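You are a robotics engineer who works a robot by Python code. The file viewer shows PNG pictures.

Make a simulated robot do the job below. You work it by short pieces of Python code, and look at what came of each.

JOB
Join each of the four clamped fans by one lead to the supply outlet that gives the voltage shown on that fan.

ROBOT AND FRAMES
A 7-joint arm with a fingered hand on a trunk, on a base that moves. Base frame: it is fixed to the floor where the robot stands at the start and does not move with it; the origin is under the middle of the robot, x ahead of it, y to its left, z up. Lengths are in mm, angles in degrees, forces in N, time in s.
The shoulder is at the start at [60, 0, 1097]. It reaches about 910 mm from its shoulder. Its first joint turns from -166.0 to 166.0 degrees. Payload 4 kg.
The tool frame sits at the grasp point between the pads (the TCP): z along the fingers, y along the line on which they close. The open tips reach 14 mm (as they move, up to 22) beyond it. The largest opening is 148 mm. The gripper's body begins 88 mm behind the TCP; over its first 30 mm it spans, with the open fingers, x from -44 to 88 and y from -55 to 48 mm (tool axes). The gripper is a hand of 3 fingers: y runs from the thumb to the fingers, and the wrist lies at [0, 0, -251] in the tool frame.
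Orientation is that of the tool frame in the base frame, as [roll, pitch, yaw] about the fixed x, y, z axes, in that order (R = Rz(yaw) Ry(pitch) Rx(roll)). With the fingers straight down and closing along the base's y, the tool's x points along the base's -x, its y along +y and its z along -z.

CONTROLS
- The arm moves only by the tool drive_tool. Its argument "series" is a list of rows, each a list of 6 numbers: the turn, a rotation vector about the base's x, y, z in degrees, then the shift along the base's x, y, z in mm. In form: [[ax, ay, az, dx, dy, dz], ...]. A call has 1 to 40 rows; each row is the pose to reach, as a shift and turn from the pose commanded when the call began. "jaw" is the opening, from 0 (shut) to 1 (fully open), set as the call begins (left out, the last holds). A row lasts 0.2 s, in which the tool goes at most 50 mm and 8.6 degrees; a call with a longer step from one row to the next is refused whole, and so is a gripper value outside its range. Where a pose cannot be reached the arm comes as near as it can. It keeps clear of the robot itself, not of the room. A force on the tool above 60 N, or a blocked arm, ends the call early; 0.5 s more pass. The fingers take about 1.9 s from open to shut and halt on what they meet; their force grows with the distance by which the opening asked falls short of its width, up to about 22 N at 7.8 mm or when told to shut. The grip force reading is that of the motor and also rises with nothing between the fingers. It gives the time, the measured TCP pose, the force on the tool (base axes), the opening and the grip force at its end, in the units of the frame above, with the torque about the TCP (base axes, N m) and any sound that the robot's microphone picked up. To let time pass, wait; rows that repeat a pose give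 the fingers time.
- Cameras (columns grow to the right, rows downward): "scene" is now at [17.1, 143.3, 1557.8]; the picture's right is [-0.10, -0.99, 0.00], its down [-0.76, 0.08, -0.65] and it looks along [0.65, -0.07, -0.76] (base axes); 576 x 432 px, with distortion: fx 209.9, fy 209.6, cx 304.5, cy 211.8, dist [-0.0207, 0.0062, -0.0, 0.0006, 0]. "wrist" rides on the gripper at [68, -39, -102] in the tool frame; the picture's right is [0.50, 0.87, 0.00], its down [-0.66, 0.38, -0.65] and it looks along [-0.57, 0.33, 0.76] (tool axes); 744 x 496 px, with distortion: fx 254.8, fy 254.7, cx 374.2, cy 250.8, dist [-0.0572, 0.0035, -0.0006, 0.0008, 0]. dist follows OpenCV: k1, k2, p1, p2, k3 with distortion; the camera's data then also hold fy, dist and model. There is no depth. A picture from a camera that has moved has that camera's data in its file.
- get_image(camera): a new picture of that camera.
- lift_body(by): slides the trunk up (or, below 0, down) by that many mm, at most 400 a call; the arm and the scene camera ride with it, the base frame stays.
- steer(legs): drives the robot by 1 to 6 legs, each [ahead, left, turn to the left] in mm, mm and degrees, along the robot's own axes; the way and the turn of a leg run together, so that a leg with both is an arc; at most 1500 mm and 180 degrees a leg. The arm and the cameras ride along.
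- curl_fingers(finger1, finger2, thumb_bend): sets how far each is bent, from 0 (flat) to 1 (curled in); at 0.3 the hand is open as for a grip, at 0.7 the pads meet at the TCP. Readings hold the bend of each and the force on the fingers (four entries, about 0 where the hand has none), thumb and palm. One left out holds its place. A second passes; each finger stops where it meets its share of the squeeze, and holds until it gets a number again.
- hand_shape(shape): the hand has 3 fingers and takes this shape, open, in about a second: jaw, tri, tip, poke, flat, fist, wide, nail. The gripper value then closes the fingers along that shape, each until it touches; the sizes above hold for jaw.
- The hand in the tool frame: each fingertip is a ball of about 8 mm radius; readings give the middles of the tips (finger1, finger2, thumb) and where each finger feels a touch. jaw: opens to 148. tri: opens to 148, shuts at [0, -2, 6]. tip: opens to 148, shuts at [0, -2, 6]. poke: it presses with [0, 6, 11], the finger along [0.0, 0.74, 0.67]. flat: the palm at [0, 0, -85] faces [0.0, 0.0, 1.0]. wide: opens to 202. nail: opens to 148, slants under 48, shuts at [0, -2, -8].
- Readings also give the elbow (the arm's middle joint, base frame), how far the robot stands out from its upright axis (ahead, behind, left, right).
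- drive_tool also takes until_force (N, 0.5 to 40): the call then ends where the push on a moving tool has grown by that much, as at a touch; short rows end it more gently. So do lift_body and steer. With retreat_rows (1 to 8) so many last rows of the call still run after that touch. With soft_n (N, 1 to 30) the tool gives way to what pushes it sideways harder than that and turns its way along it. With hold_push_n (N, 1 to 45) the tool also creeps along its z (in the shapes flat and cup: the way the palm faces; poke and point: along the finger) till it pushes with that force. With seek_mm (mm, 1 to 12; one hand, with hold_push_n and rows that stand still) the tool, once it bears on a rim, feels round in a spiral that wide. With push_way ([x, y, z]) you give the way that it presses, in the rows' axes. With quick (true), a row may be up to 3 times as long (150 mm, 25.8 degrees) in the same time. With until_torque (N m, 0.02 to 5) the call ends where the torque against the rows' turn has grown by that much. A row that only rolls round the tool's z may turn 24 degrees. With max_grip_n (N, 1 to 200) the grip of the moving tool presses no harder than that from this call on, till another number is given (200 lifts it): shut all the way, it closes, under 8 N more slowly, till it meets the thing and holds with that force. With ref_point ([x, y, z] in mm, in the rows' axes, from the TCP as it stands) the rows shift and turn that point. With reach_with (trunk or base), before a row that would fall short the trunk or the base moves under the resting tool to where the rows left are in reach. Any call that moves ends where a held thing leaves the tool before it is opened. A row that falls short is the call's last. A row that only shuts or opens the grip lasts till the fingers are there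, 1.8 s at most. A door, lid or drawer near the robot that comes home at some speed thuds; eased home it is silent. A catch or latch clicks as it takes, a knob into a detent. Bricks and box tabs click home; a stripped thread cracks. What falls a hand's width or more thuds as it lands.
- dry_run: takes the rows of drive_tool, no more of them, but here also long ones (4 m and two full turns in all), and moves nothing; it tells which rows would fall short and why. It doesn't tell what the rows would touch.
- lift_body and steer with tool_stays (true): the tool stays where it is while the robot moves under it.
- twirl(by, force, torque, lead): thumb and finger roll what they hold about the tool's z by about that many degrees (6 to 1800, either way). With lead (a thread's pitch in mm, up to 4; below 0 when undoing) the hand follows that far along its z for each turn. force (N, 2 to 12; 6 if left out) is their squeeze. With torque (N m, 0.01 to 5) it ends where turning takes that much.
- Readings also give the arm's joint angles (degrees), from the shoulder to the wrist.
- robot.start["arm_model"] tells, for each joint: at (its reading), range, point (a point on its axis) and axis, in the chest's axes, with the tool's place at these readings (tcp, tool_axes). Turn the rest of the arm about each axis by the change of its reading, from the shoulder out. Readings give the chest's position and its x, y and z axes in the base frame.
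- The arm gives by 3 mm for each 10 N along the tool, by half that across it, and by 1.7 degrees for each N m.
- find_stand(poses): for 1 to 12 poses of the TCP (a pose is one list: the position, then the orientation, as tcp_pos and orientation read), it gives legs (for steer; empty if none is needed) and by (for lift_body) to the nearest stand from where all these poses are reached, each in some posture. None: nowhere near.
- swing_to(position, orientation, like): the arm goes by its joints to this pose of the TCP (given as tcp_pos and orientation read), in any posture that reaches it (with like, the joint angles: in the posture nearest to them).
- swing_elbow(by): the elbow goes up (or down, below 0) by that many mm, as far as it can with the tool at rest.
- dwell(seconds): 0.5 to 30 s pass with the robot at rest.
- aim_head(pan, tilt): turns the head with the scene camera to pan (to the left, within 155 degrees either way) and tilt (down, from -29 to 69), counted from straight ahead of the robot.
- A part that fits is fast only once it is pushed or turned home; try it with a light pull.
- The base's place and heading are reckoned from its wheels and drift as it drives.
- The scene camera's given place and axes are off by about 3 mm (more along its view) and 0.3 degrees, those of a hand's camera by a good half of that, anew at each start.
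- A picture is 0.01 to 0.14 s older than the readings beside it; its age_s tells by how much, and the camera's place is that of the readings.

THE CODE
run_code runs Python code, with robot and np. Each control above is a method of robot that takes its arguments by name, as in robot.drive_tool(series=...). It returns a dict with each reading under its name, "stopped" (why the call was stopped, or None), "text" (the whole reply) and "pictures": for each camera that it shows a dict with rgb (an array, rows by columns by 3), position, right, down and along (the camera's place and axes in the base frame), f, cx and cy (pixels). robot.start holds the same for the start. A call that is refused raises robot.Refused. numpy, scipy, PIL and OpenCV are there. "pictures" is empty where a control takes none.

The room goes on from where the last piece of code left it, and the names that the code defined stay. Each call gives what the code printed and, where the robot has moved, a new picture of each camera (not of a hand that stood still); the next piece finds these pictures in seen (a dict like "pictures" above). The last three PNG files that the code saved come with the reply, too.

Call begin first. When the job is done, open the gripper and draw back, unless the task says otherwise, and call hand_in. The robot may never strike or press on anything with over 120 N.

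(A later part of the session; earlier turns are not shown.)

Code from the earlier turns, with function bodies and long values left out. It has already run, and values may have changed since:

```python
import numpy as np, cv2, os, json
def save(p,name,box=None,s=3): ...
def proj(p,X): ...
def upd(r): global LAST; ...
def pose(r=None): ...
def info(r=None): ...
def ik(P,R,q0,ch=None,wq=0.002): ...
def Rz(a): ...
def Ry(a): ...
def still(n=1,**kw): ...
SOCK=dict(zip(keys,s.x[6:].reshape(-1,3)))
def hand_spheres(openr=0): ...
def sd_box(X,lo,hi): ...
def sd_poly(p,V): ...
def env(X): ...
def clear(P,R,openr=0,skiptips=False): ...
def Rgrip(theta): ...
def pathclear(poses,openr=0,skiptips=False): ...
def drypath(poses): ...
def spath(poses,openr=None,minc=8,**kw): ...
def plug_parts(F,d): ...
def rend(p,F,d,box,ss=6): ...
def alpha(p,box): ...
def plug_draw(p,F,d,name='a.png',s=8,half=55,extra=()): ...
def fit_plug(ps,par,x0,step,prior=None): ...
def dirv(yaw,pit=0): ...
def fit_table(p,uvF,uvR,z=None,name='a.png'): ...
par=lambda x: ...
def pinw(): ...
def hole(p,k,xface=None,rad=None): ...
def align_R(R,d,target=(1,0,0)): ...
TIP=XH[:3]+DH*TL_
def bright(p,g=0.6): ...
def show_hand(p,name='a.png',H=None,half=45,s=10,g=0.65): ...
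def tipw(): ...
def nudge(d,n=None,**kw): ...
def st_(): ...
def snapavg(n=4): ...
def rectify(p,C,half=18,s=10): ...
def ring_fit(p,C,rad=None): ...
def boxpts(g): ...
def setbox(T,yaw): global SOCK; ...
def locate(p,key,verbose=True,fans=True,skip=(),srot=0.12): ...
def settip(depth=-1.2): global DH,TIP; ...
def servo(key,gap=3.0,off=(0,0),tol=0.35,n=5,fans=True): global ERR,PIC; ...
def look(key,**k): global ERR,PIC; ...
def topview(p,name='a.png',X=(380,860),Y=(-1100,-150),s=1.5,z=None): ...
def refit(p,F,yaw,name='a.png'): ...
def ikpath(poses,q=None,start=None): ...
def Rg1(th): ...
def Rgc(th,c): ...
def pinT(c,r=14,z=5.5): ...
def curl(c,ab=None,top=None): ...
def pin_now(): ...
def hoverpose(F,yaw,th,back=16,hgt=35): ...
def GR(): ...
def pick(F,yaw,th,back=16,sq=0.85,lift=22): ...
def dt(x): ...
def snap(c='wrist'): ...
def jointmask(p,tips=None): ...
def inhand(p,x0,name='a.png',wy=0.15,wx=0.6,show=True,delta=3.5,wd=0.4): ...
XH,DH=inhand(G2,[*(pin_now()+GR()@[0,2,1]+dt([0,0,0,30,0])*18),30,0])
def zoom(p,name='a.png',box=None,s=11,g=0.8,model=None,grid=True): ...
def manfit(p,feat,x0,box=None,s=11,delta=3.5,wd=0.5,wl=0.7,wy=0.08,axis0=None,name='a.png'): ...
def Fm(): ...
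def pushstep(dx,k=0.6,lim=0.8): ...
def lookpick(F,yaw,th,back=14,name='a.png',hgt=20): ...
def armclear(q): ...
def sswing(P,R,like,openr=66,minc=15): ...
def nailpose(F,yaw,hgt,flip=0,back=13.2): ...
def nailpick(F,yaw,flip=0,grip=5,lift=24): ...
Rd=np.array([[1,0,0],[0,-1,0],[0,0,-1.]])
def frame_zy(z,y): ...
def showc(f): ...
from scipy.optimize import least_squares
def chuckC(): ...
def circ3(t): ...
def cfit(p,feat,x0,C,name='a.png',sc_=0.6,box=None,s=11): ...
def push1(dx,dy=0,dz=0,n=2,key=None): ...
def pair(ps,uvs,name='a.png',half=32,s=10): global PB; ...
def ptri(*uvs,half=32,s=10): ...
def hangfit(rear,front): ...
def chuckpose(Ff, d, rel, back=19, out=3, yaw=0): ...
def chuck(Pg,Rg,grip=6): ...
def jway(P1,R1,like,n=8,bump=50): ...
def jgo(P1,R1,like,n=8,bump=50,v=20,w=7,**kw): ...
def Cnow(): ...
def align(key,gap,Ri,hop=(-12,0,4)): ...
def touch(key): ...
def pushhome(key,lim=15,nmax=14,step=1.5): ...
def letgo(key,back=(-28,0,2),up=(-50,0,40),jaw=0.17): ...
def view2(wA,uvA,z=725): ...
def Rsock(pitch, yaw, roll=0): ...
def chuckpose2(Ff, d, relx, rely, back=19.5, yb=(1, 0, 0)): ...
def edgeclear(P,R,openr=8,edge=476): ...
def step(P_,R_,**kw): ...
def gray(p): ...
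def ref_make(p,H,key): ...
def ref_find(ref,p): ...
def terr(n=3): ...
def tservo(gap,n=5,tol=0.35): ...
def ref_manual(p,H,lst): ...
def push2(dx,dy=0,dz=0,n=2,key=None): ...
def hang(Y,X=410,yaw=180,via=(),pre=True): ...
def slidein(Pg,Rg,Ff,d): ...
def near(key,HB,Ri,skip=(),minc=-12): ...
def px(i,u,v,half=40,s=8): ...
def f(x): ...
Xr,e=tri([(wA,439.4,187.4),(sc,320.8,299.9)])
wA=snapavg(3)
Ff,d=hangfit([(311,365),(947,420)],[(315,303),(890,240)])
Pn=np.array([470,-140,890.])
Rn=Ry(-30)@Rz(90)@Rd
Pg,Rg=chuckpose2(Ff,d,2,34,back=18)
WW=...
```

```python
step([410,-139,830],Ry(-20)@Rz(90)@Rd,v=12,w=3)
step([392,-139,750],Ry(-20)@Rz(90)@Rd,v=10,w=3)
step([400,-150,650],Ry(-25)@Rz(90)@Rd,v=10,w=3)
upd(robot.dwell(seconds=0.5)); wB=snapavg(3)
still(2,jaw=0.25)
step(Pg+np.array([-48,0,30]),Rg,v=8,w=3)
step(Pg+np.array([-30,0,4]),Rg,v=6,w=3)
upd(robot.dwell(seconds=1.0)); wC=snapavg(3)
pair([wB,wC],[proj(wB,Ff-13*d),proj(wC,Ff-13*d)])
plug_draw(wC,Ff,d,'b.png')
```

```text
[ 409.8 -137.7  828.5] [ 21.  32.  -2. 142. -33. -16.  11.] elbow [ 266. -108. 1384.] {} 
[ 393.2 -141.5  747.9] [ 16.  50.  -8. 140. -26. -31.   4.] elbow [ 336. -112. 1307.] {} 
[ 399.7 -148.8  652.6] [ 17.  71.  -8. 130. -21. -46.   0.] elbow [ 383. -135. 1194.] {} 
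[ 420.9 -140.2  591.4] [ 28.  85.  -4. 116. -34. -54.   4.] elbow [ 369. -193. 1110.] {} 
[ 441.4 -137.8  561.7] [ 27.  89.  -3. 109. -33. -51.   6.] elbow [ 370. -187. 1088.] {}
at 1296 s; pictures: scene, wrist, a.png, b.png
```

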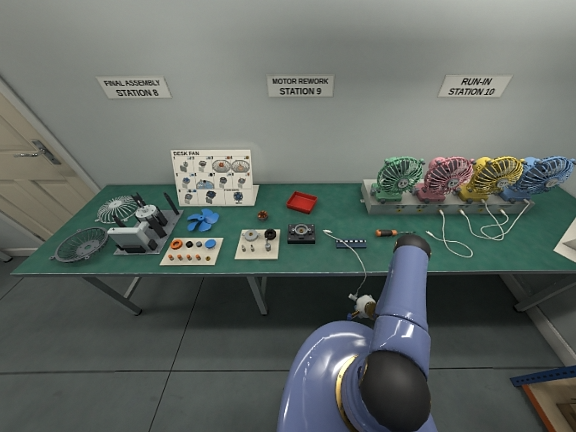

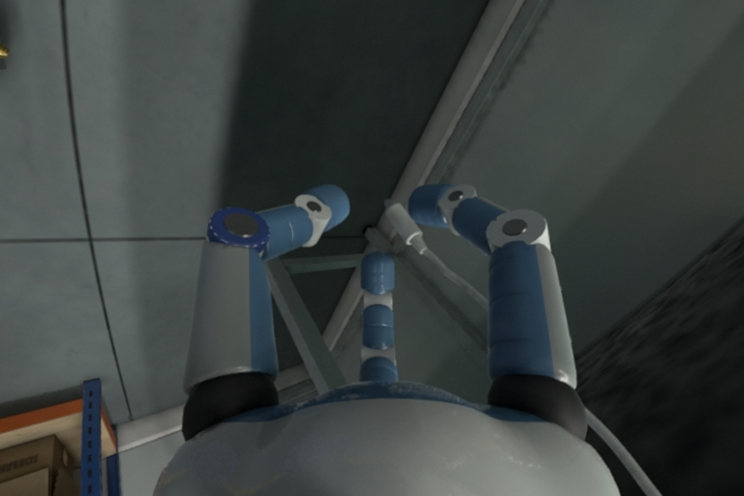

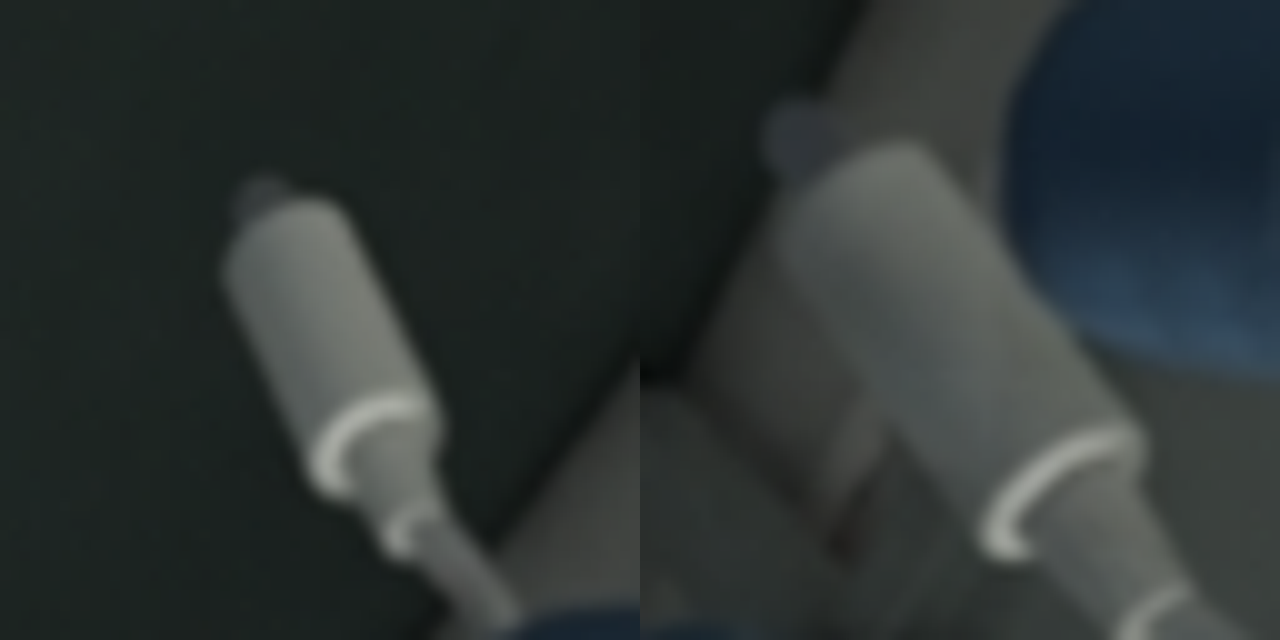

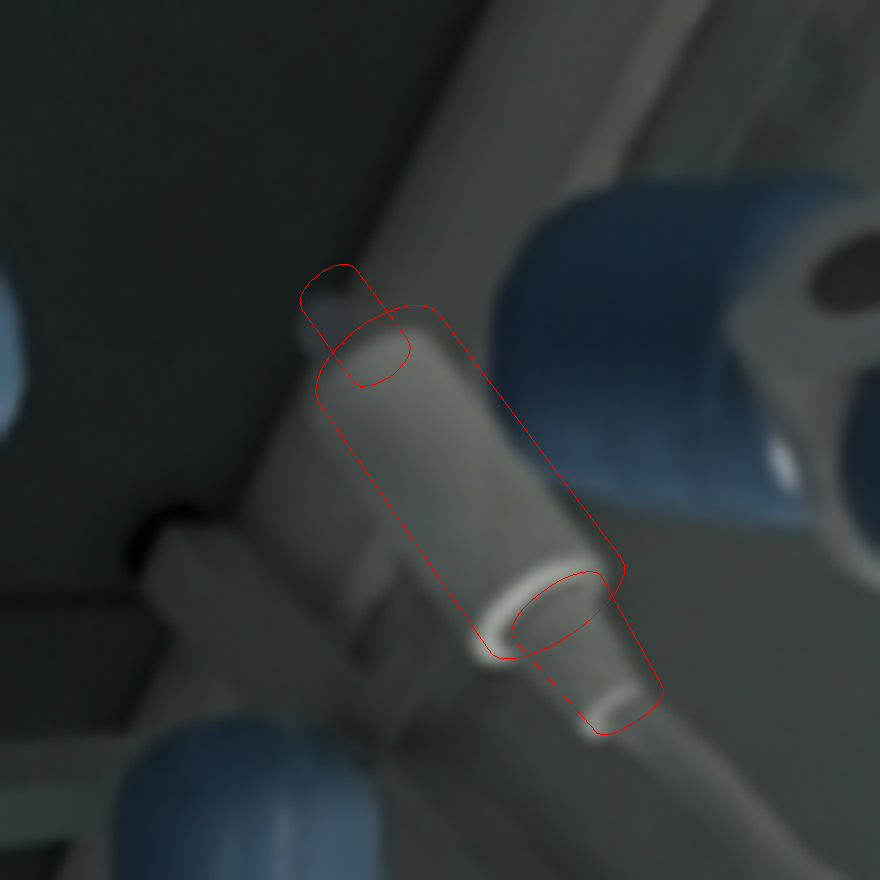

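```python
def fit3(views,x0,name='b.png'):
    def f(x):
        Rr=x[:3]; dd=np.array([x[3],x[4],-1.]); dd/=np.linalg.norm(dd); F=Rr+26.3*dd; o=[]
        for p,r_,f_,wt in views:
            o+=list((np.ravel(proj(p,Rr))-r_)*wt)+list((np.ravel(proj(p,F))-f_)*wt*.6)
        return np.array(o)
    r=least_squares(f,x0); print(r.x.round(2),r.fun.round(2))
    dd=np.array([r.x[3],r.x[4],-1.]); dd/=np.linalg.norm(dd); F=r.x[:3]+26.3*dd
    plug_draw(views[-1][0],F,dd,name); return F,dd
pp_=lambda i,u,v: px(i,u,v,32,10)
Ff2,d2=fit3([(wA,np.ravel(proj(wA,Ff-26.3*d)),np.ravel(proj(wA,Ff)),0.7),(wB,pp_(0,375,447),pp_(0,283,248),1),(wC,pp_(1,1063,493),pp_(1,853,205),1)],np.r_[Ff-26.3*d,0,0.2])
print(Ff2,d2); plug_draw(wB,Ff2,d2,'a.png')
```

```text
[ 473.43 -140.31  562.56    0.02    0.18] [-0.1   0.46 -0.01  0.53 -1.   -0.03 -0.45  0.16  0.72 -0.18  0.22 -0.38]
[ 473.92 -135.53  536.7 ] [ 0.02  0.18 -0.98]
at 1296 s; pictures: b.png, a.png
```

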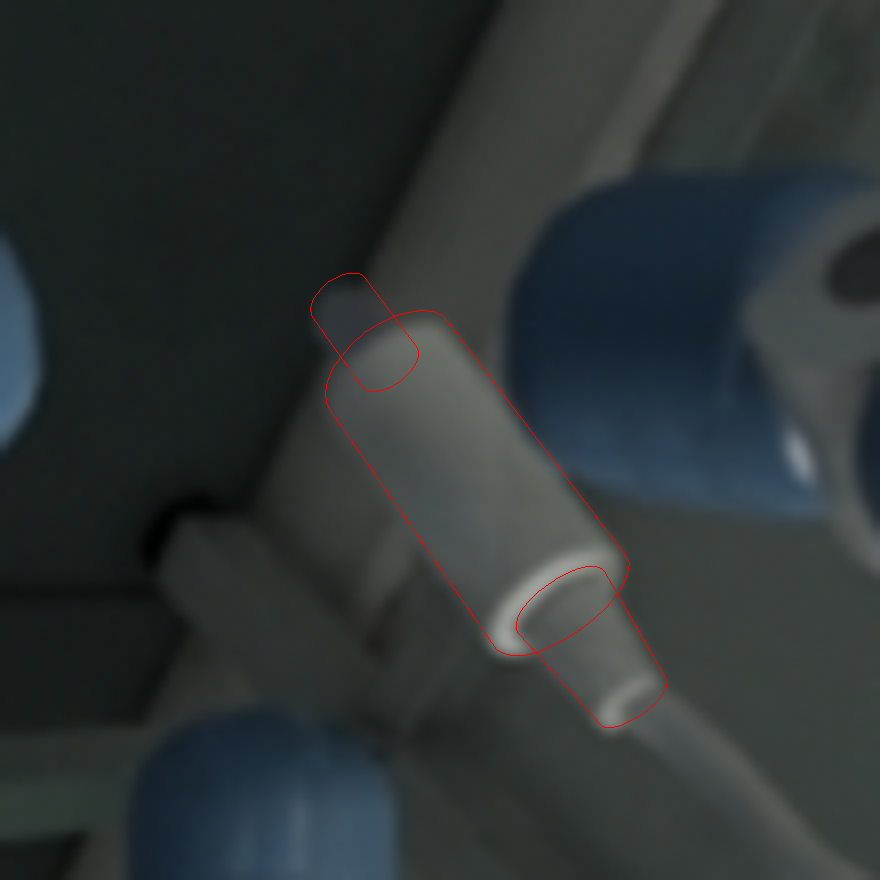

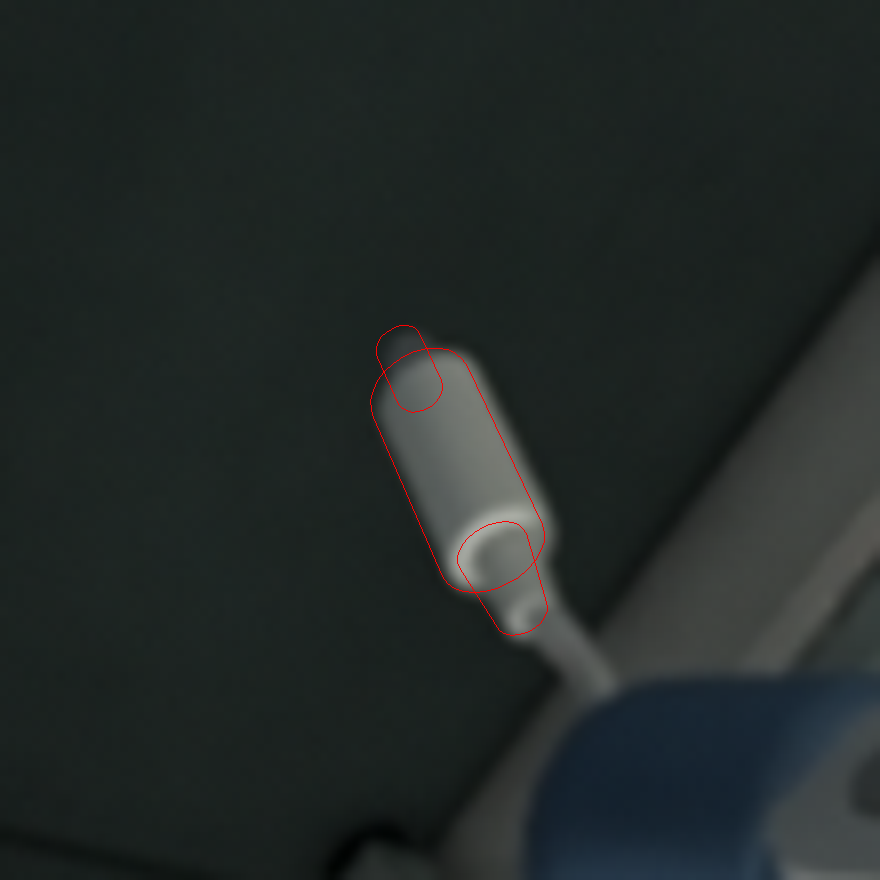

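```python
Ff,d=Ff2,d2
Pg,Rg=chuckpose2(Ff,d,1,33,back=19); Pg=Pg-Rg[:,1]*1.0
print(Pg,edgeclear(Pg,Rg))
step(Pg+np.array([-20,0,0]),Rg,v=4,w=2)
step(Pg,Rg,v=3,until_force=4)
P,R=pose(); e=R.T@(Ff-19*d-P)-np.array([0,0.8,5.5]); print('off',e.round(1))
if np.linalg.norm(e)>1.2: nudge(R@e,n=2); P,R=pose(); print('off',(R.T@(Ff-19*d-P)-np.array([0,0.8,5.5])).round(1))
upd(robot.dwell(seconds=0.7))
wD=snapavg(2); plug_draw(wD,Ff,d,'b.png')
still(8,jaw=0,max_grip_n=5); info(); print(Cnow())
w1=snapavg(2); zoom(w1,'a.png')
```

```text
[ 469.9  -139.65  559.49] (71.1, array([   0.,    0., -135.,   42.]))
[ 449.4 -137.9  558.5] [ 26.  90.  -3. 108. -32. -51.   6.] elbow [ 371. -186. 1086.] {} 
[ 469.4 -140.4  562.4] [ 26.  89.  -2. 105. -33. -48.   7.] elbow [ 370. -180. 1090.] {} 
off [ 0.3 -1.4  2.7]
off [-0.2  0.3 -1.1]
t 1302.7 stop None P [ 470.13 -139.32  558.5 ] x [0.   0.99 0.17] y [ 0.83 -0.09  0.55] z [ 0.56  0.14 -0.82]
  F [-0.47 -0.34 -0.3 ] T [-0.01  0.01  0.  ] w 7.9 gf 4.8 ff [4.6, 4.6, 0.1, 0.0, 3.4, 0.0] tips [[10.9, 6.5, 5.2], [-11.3, 5.5, 6.2], [0.5, -10.6, 6.1]]
  q [25.7, 89.1, -2.0, 104.4, -32.5, -47.3, 7.2] elbow [ 373.47 -181.15 1088.3 ] base [  8.37 -35.43] -0.1 chest z 1117.8 [('touch', [[5.7, 3.4, 5.1], [-6.3, 4.1, 5.2], [0.0, -4.4, 7.8]])]
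[0.01 1.41 5.83]
at 1303 s; pictures: scene, wrist, b.png, a.png
```

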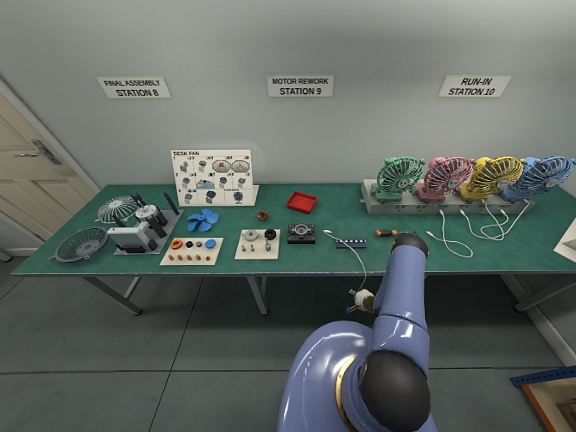

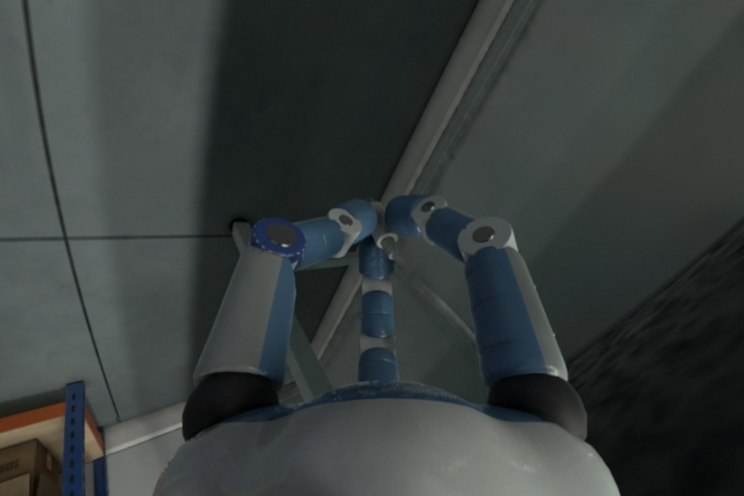

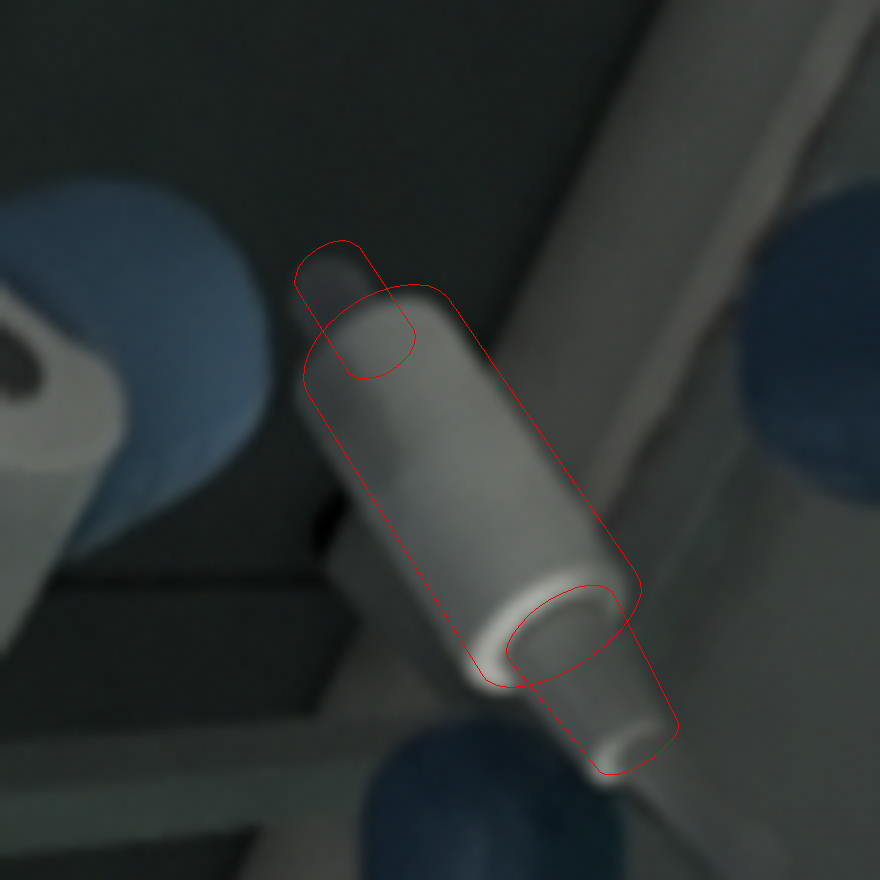

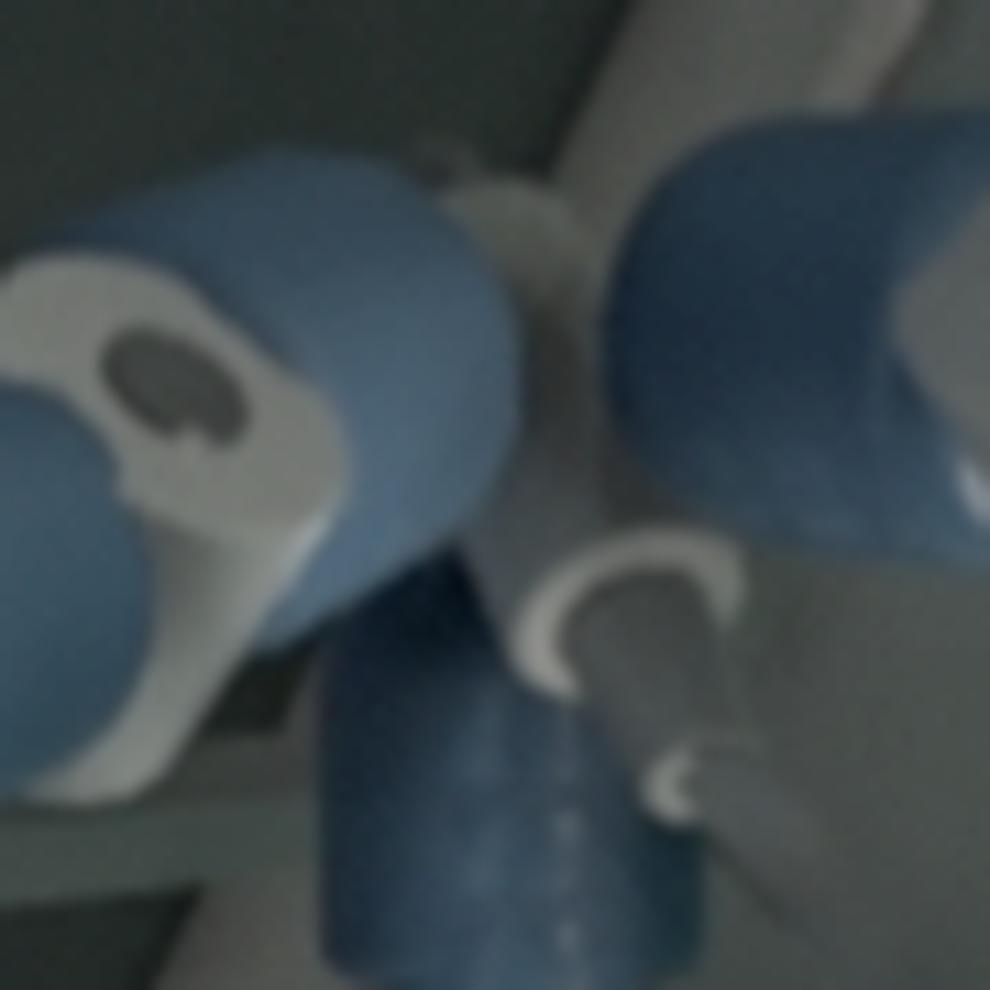

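```python
XH=cfit(w1,{'front':[(455,197),(490,180),(530,180),(565,197)],'rear':[(512,650),(530,597),(580,548),(650,526),(720,535),(747,580),(550,692)],'relc':[(705,780)],'nose':[(415,160),(440,138),(470,150)]},[0,-3,22,18,0],Cnow()); settip(0); print(TIP,DH)
for pt in (14,16,18,20):
    Rr_=Rgrip(90-pt); Pp=SOCK['5']+np.array([9,0,0])-Rr_@TIP; print(pt,Pp.round(1),clear(Pp,Rr_),(Rr_@DH).round(3))
```

```text
fit [ 0.24 -2.64 21.71 17.76 -0.81] sd [0.31 0.24 0.6  0.48 0.38] rms 0.99 axis res [0.46 1.03] world d [ 0.28  0.14 -0.95]
[ 0.12 -5.24 29.8 ] [-0.01 -0.31  0.95]
14 [ 795.8 -372.2  811.6] {'bench': 9.2, 'box': 2.2, 'foot': 32.8} [1.   0.01 0.07]
16 [ 795.9 -372.2  812.7] {'bench': 11.9, 'box': 1.6, 'foot': 31.6} [1.   0.01 0.03]
18 [ 796.  -372.2  813.7] {'bench': 14.5, 'box': 1.0, 'foot': 30.5} [ 1.    0.01 -0.  ]
20 [ 796.2 -372.2  814.8] {'bench': 16.2, 'box': 0.4, 'foot': 29.1} [ 1.    0.01 -0.04]
at 1303 s; pictures: a.png
```

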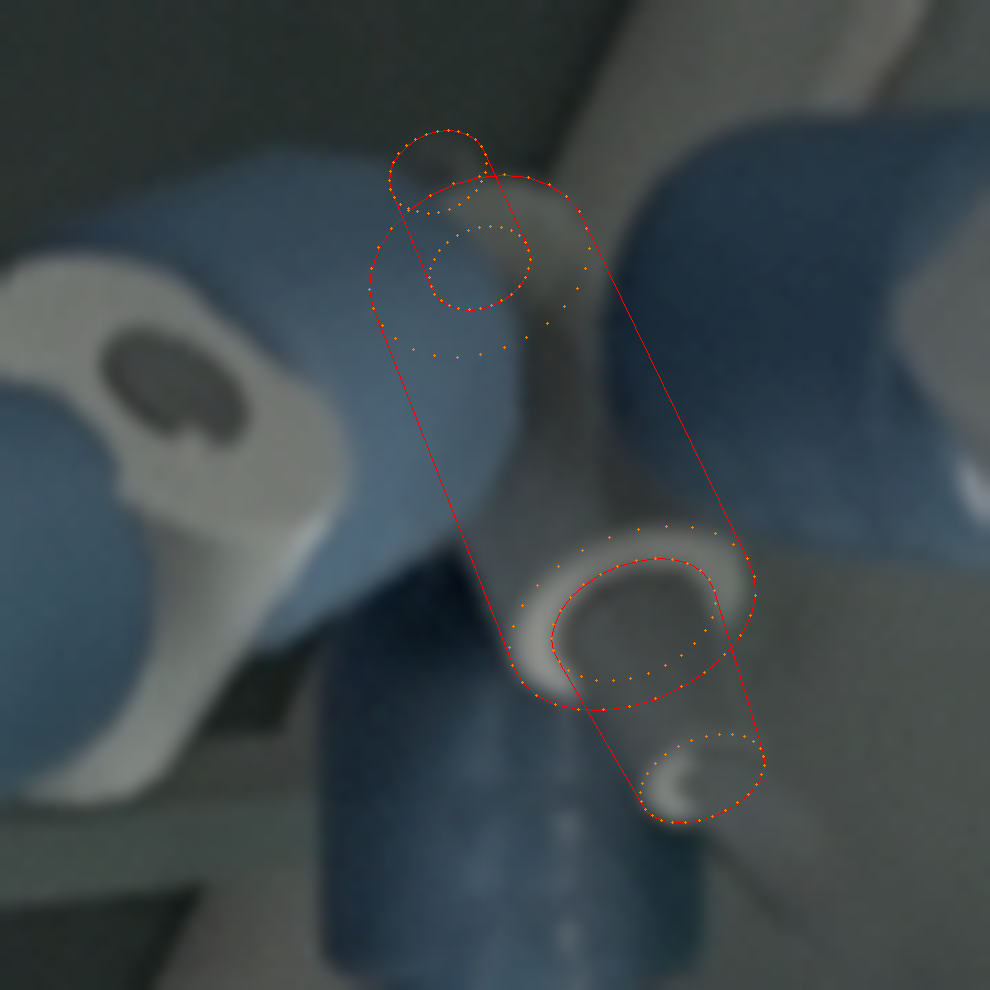

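```python
P,R=pose()
step([428,-139,600],R,v=10)
step([402,-139,700],Ry(-22)@Rz(90)@Rd,v=14,w=3)
step([410,-139,810],Ry(-22)@Rz(90)@Rd,v=14,w=3)
step([465,-135,885],Ry(-28)@Rz(90)@Rd,v=14,w=3)
info(); print(Cnow())
Ri=Rgrip(90-16); P1=np.array([600,-110,960.])
W=jway(P1,Ri,[50,70,55,125,-9,-60,115],8,20)
for P_,R_ in W: print(P_.round(),'y',R_[:,1].round(2),'z',R_[:,2].round(2),clear(P_,R_))
print(drypath(W)); print(ik(P1,Ri,np.array([50,70,55,125,-9,-60,115.]))[:2])
```

```text
[ 429.3 -139.1  600. ] [ 27.  84.  -4. 117. -33. -54.   4.] elbow [ 372. -191. 1118.] {} 
[ 400.6 -137.5  701.3] [ 16.  60.  -7. 135. -21. -39.   1.] elbow [ 367. -123. 1250.] {} 
[ 411.8 -139.5  808.6] [ 20.  37.  -4. 142. -28. -22.   6.] elbow [ 287. -113. 1364.] {} 
[ 463.2 -136.4  884.6] [ 25.  25.   6. 140. -33. -13.  13.] elbow [ 230. -103. 1408.] {} 
t 1310.3 stop None P [ 463.23 -136.38  884.6 ] x [-0.  1. -0.] y [0.88 0.   0.47] z [ 0.47 -0.   -0.88]
  F [ 0.01  0.54 -0.7 ] T [ 0.04 -0.02  0.  ] w 9.0 gf 4.8 ff [5.0, 4.8, 0.1, 0.1, 2.6, 0.0] tips [[11.1, 6.5, 6.1], [-11.9, 6.8, 6.0], [-0.3, -9.2, 4.9]]
  q [25.3, 24.9, 5.6, 139.8, -33.3, -12.9, 13.3] elbow [ 229.66 -102.85 1408.5 ] base [  8.37 -35.43] -0.1 chest z 1117.8 [('touch', [[5.1, 5.3, 4.9], [-5.5, 5.7, 5.2], [0.2, -3.0, 7.5]])]
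[-0.45  2.9   5.67]
[ 476. -111.  875.] y [ 0.83 -0.33  0.46] z [ 0.51  0.08 -0.86] {}
[490. -88. 872.] y [ 0.69 -0.63  0.36] z [ 0.57  0.16 -0.81] {}
[507. -69. 875.] y [ 0.48 -0.86  0.17] z [ 0.63  0.21 -0.74] {}
[526. -56. 884.] y [ 0.24 -0.97 -0.09] z [ 0.71  0.24 -0.66] {}
[547. -52. 898.] y [-0.01 -0.92 -0.39] z [ 0.79  0.23 -0.57] {}
[568. -59. 916.] y [-0.2  -0.72 -0.66] z [ 0.86  0.19 -0.47] {}
[586. -78. 937.] y [-0.3  -0.39 -0.87] z [ 0.92  0.11 -0.37] {}
[ 600. -110.  960.] y [-0.28  0.   -0.96] z [ 0.96  0.   -0.28] {}
every row is in reach
(array([ 69.39,  67.55,  58.6 , 136.46,  -9.55, -58.81, 124.49]), np.float64(3.3016763643271905e-05))
at 1311 s; pictures: scene, wrist
```

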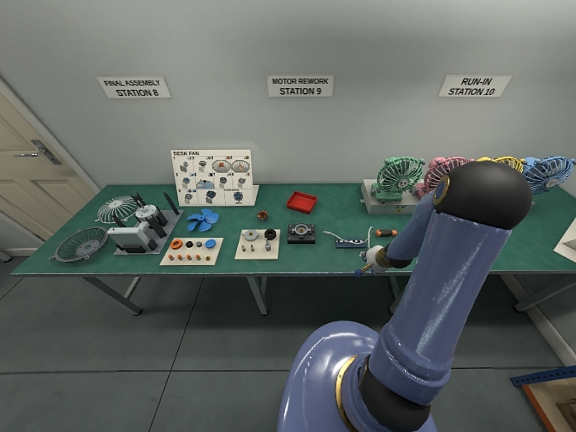

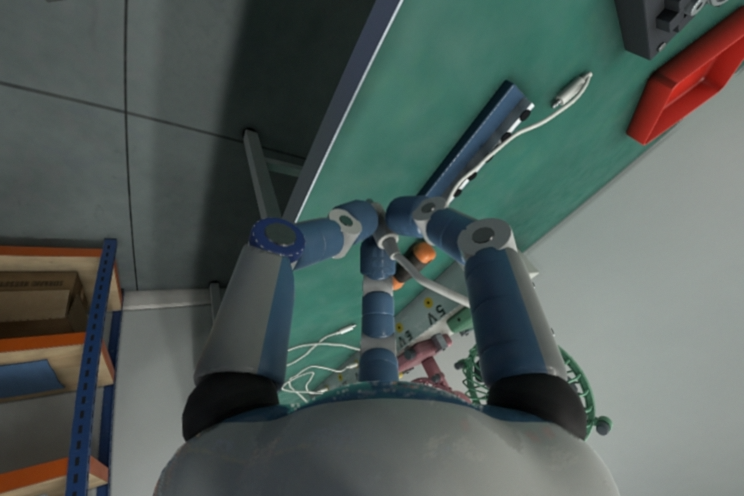

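```python
P1=np.array([620,-110,1020.])
jgo(P1,Ri,[50,70,55,125,-9,-60,115],8,25,v=12,w=5)
info(); print(Cnow())
w=snapavg(2); zoom(w,'a.png',model=XH)
sc=snap('scene'); save(sc,'b.png',box=(270,150,430,290),s=6)
```

```text
clear {}
q [48.9, 36.9, 38.0, 138.2, -17.0, -29.5, 72.8] 
clear {}
q [71.8, 61.0, 68.2, 135.0, 1.2, -52.7, 122.3] 
t 1319.5 stop None P [ 619.41 -111.02 1019.7 ] x [-0.01 -1.   -0.  ] y [-0.27  0.   -0.96] z [ 0.96 -0.   -0.27]
  F [ 0.45  0.03 -0.8 ] T [-0.01  0.02  0.  ] w 9.8 gf 4.8 ff [5.0, 5.3, 0.0, 0.1, 2.2, 0.0] tips [[11.3, 6.8, 4.6], [-10.6, 6.6, 4.7], [0.2, -10.0, 4.6]]
  q [71.8, 61.0, 68.2, 135.0, 1.2, -52.7, 122.3] elbow [ 195.6  -308.37 1267.3 ] base [  8.37 -35.43] -0.1 chest z 1117.7 [('touch', [[6.1, 5.5, 4.9], [-6.0, 5.3, 4.8], [-0.3, -4.2, 6.5]])]
[0.39 1.94 4.63]
at 1319 s; pictures: scene, wrist, a.png, b.png
```

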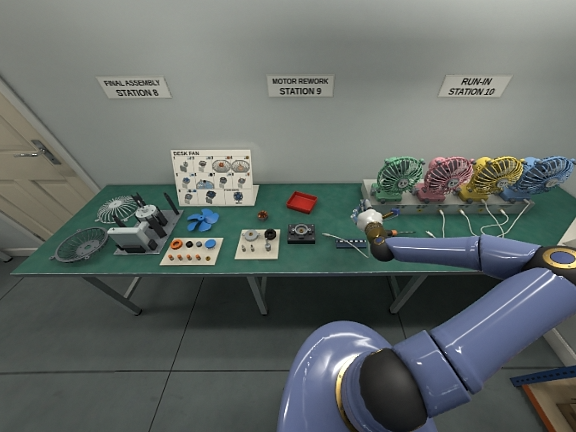

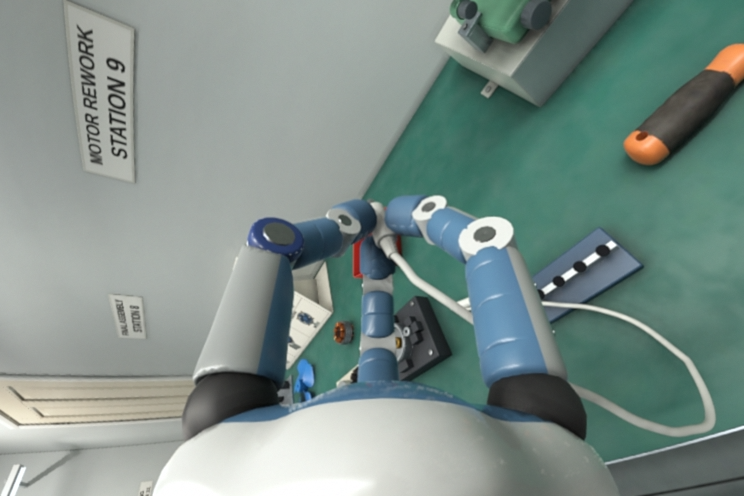

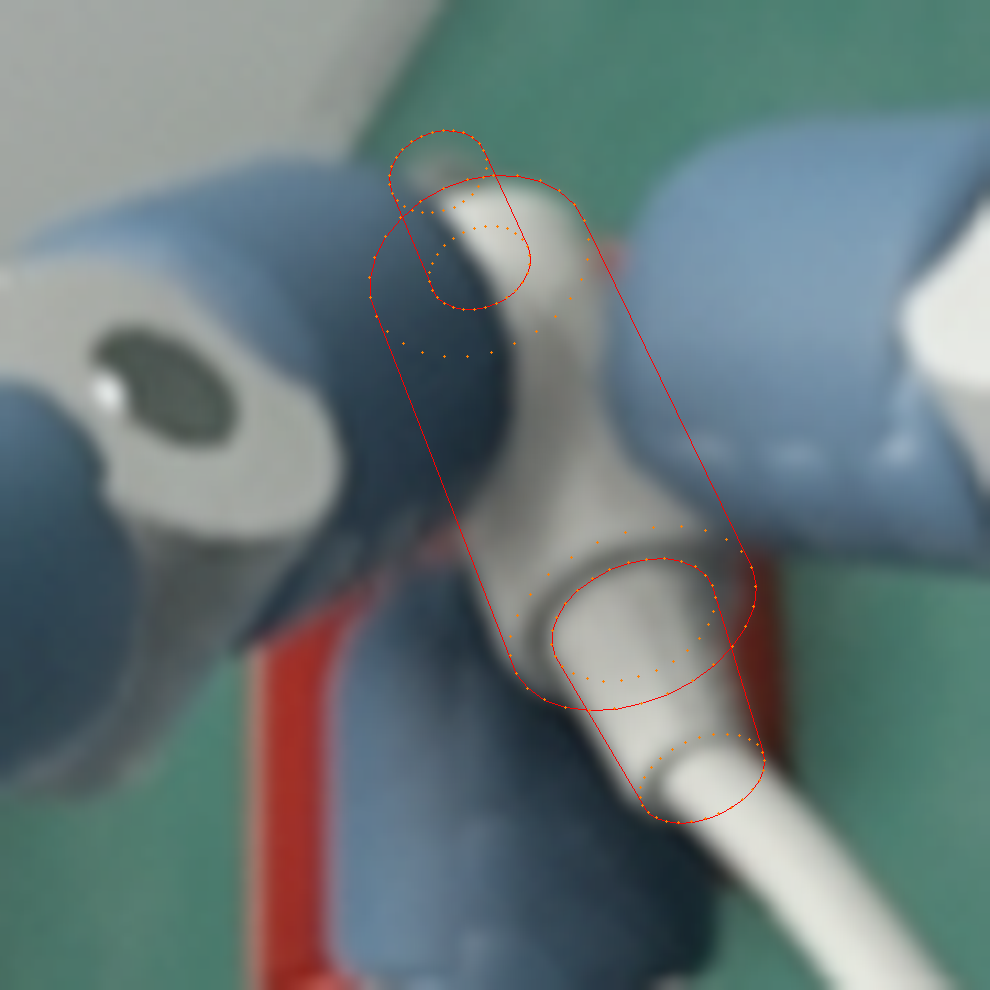

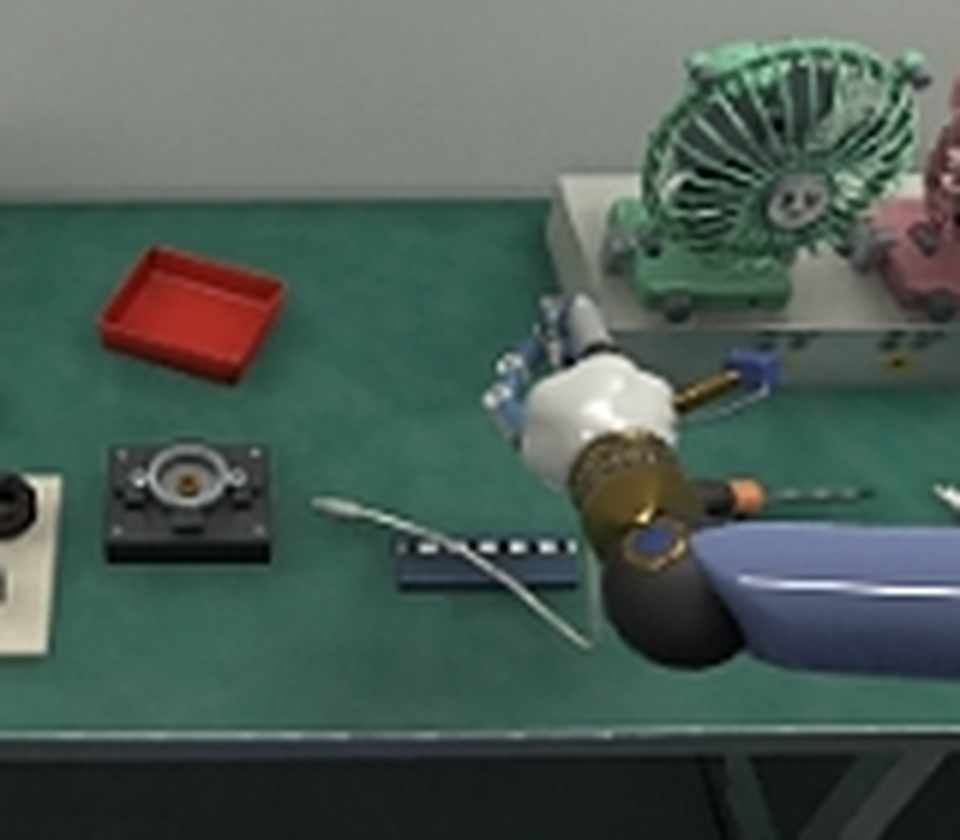

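```python
Rh=Rgrip(90-8)
WW=[(np.array([650,-100,1130.]),Ri),(np.array([700,-40,1260.]),Rh),(np.array([730,5,1360.]),Rh),(np.array([730,5,1440.]),Rh)]
print(drypath(WW)); ikpath(WW)
spath(WW,v=10,w=3,quiet=True); upd(robot.dwell(seconds=1)); info(); print(Cnow())
w=snapavg(2); zoom(w,'a.png',model=XH)
sc=snap('scene'); save(sc,'b.png',box=(270,100,430,290),s=5)
```

```text
every row is in reach
[ 650. -100. 1130.] [ 74.  44.  80. 128.  19. -38. 123.] 0.0 elbow [ 168. -252. 1356.]
[ 700.  -40. 1260.] [ 65.  33.  83. 114.  32. -35. 121.] 0.0 elbow [ 180. -187. 1398.]
[ 730.    5. 1360.] [ 54.  26.  78.  96.  63. -28.  96.] 0.0 elbow [ 188. -134. 1418.]
[ 730.    5. 1440.] [ 53.  29.  86.  82.  85. -33.  67.] 0.0 elbow [ 197. -140. 1413.]
clear {}
t 1331.0 stop None P [ 731.31    6.06 1441.7 ] x [ 0. -1.  0.] y [-0.14 -0.   -0.99] z [ 0.99  0.   -0.14]
  F [ 0.09 -0.04  0.  ] T [ 0.01 -0.   -0.02] w 8.8 gf 4.9 ff [5.1, 5.2, 0.1, 0.0, 2.3, 0.1] tips [[11.1, 6.9, 6.7], [-11.2, 5.7, 5.7], [0.2, -10.0, 4.6]]
  q [48.1, 20.5, 72.2, 81.1, 96.0, -24.3, 65.5] elbow [ 180.29 -104.41 1428.2 ] base [  8.37 -35.43] -0.1 chest z 1117.7 [('touch', [[6.5, 4.7, 4.6], [-6.2, 3.7, 4.8], [0.4, -3.8, 7.0]])]
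[0.18 1.98 5.67]
at 1332 s; pictures: scene, wrist, a.png, b.png
```

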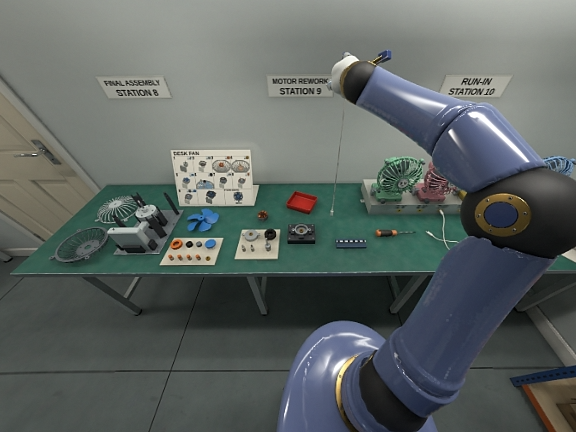

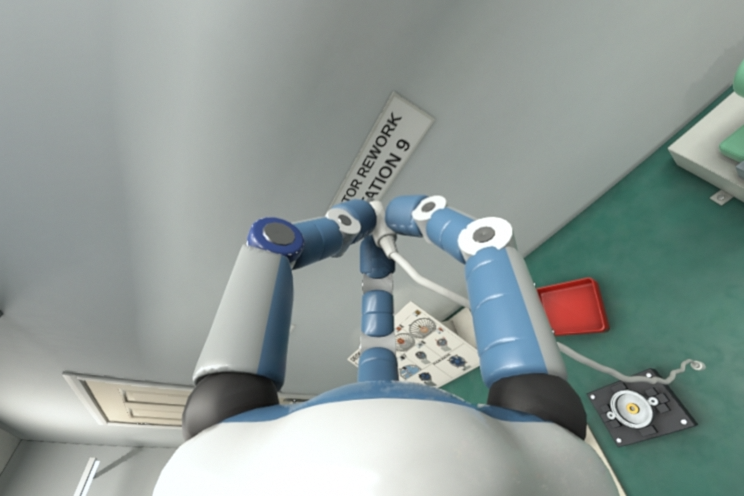

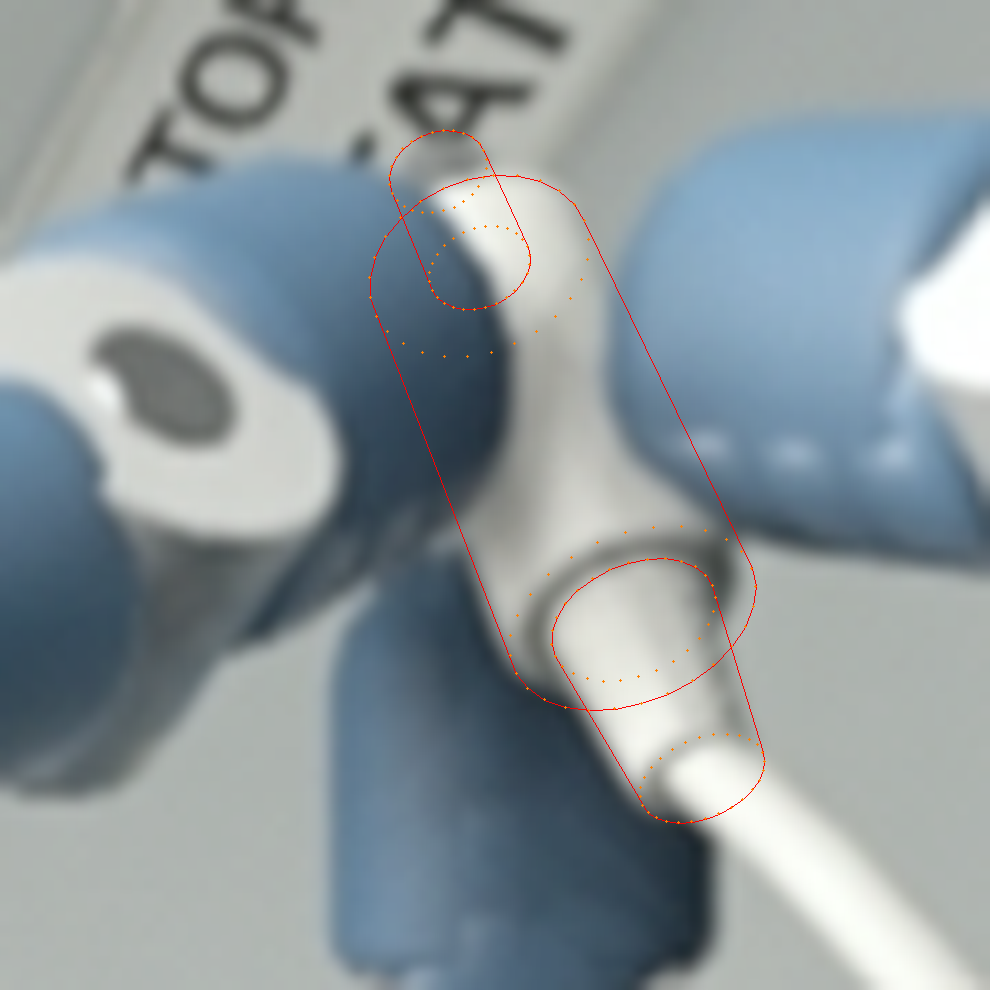

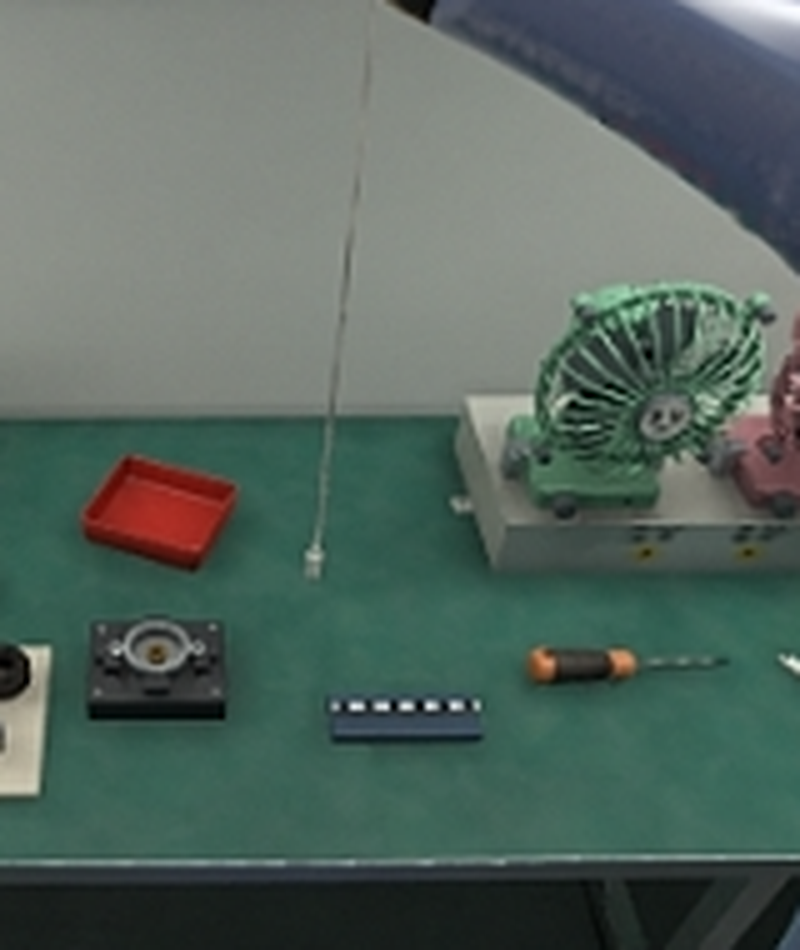

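```python
spath([(np.array([650,-10,1440.]),Rh)],v=8,quiet=True)
r=upd(robot.steer(legs=[[0,-300,0]],until_force=30)); print(r['stopped']); upd(robot.dwell(seconds=1.5)); info(); print(Cnow())
WW=[(np.array([610,-170,1400.]),Rh),(np.array([605,-185,1340.]),Rh),(np.array([600,-270,1250.]),Rh),(np.array([600,-360,1160.]),Rh),(np.array([630,-420,1070.]),Ri),(np.array([670,-400,960.]),Ri),(np.array([700,-378,880.]),Ri)]
print(drypath(WW)); ikpath(WW)
sc=snap('scene'); topview(sc,'a.png',X=(450,950),Y=(-750,100),s=1.5)
```

```text
clear {}
None
t 1345.9 stop None P [ 651.72 -298.31 1438.4 ] x [ 0.01 -1.    0.  ] y [-0.14 -0.   -0.99] z [ 0.99  0.01 -0.14]
  F [-1.69 -0.15  0.1 ] T [ 0.   -0.02  0.01] w 8.7 gf 4.7 ff [4.8, 4.9, 0.0, 0.1, 2.9, 0.1] tips [[11.0, 6.1, 6.1], [-11.2, 5.7, 5.7], [0.2, -10.1, 5.0]]
  q [103.2, 12.6, 118.5, 98.2, 100.1, -17.2, 70.1] elbow [  89.06 -384.58 1450.8 ] base [   9.69 -319.85] 0.3 chest z 1117.4 [('touch', [[6.1, 5.2, 4.2], [-5.7, 3.8, 5.4], [0.3, -4.1, 6.6]])]
[-0.03  1.75  5.6 ]
every row is in reach
[ 610. -170. 1400.] [ 99.   9. 133. 106.  83. -34.  96.] 0.0 elbow [  93. -352. 1454.]
[ 605. -185. 1340.] [ 99.  10. 130. 117.  67. -35. 114.] 0.0 elbow [  93. -359. 1453.]
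[ 600. -270. 1250.] [ 90.  18. 110. 133.  35. -40. 137.] 0.0 elbow [ 105. -413. 1442.]
[ 600. -360. 1160.] [ 81.  37.  86. 140.  10. -50. 137.] 0.0 elbow [ 139. -516. 1386.]
[ 630. -420. 1070.] [ 75.  48.  70. 132.   3. -42. 131.] 0.0 elbow [ 170. -564. 1332.]
[ 670. -400.  960.] [ 61.  67.  58. 123.  -6. -52. 127.] 0.0 elbow [ 251. -585. 1229.]
[ 700. -378.  880.] [ 53.  80.  52. 113. -12. -55. 126.] 0.0 elbow [ 296. -572. 1154.]
at 1348 s; pictures: scene, wrist, a.png
```

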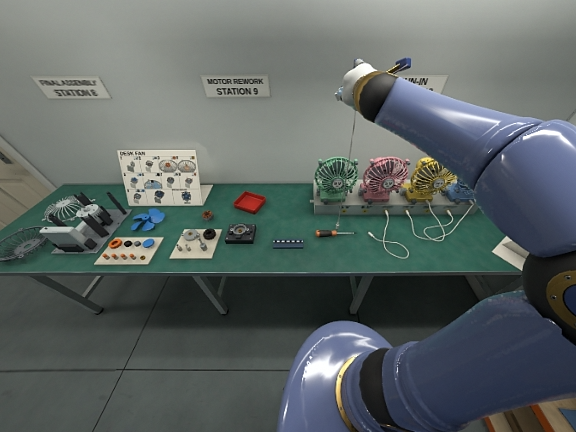

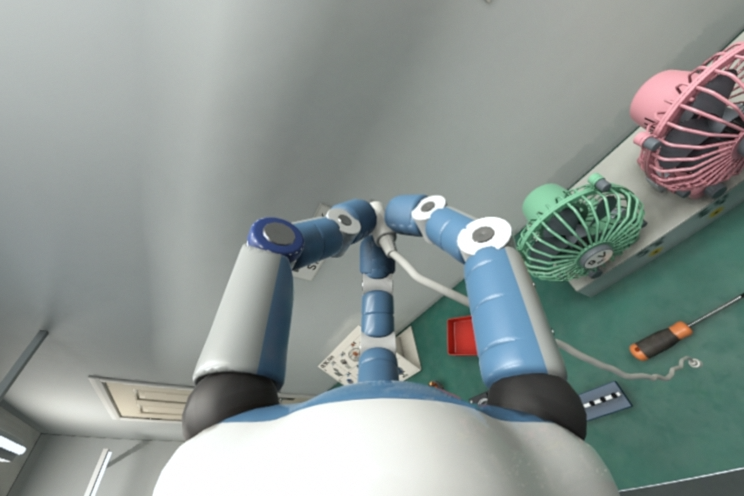

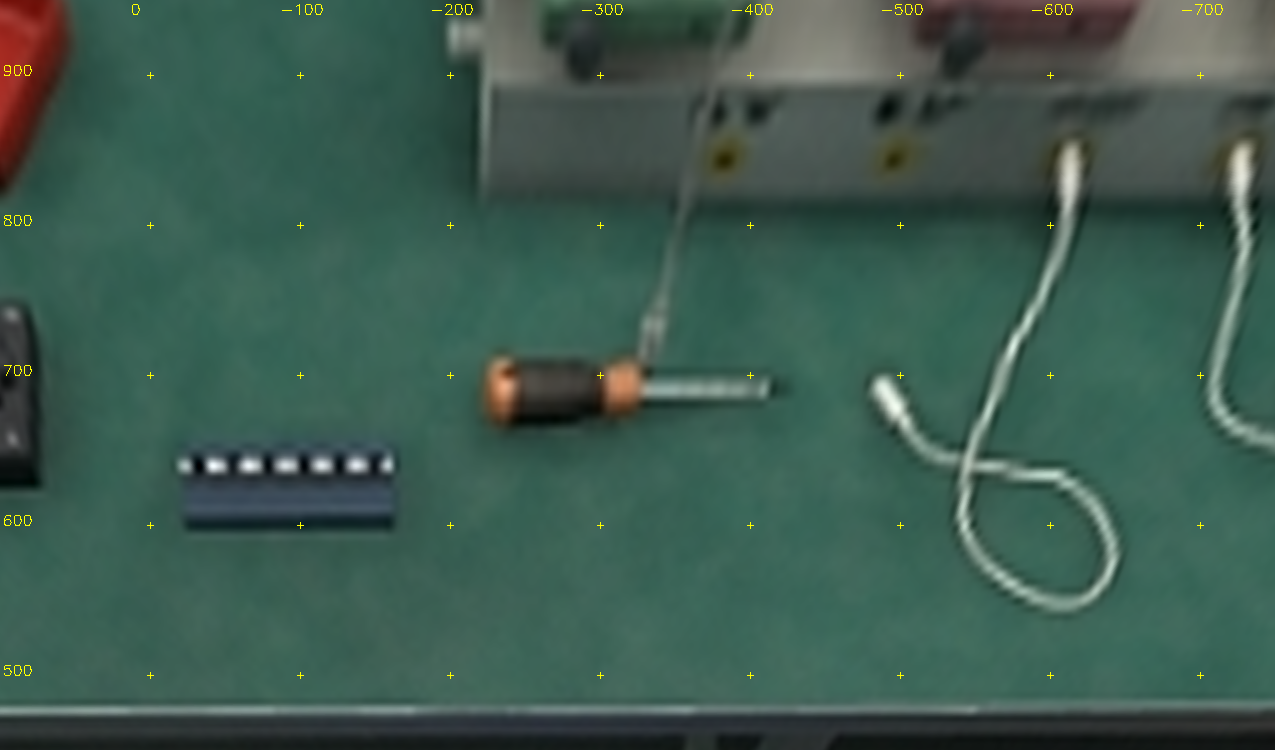

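```python
w=snapavg(2); sc=snap('scene')
pair([w,sc],[(694,363),(338,226)])
```

```text
at 1351 s; pictures: a.png
```

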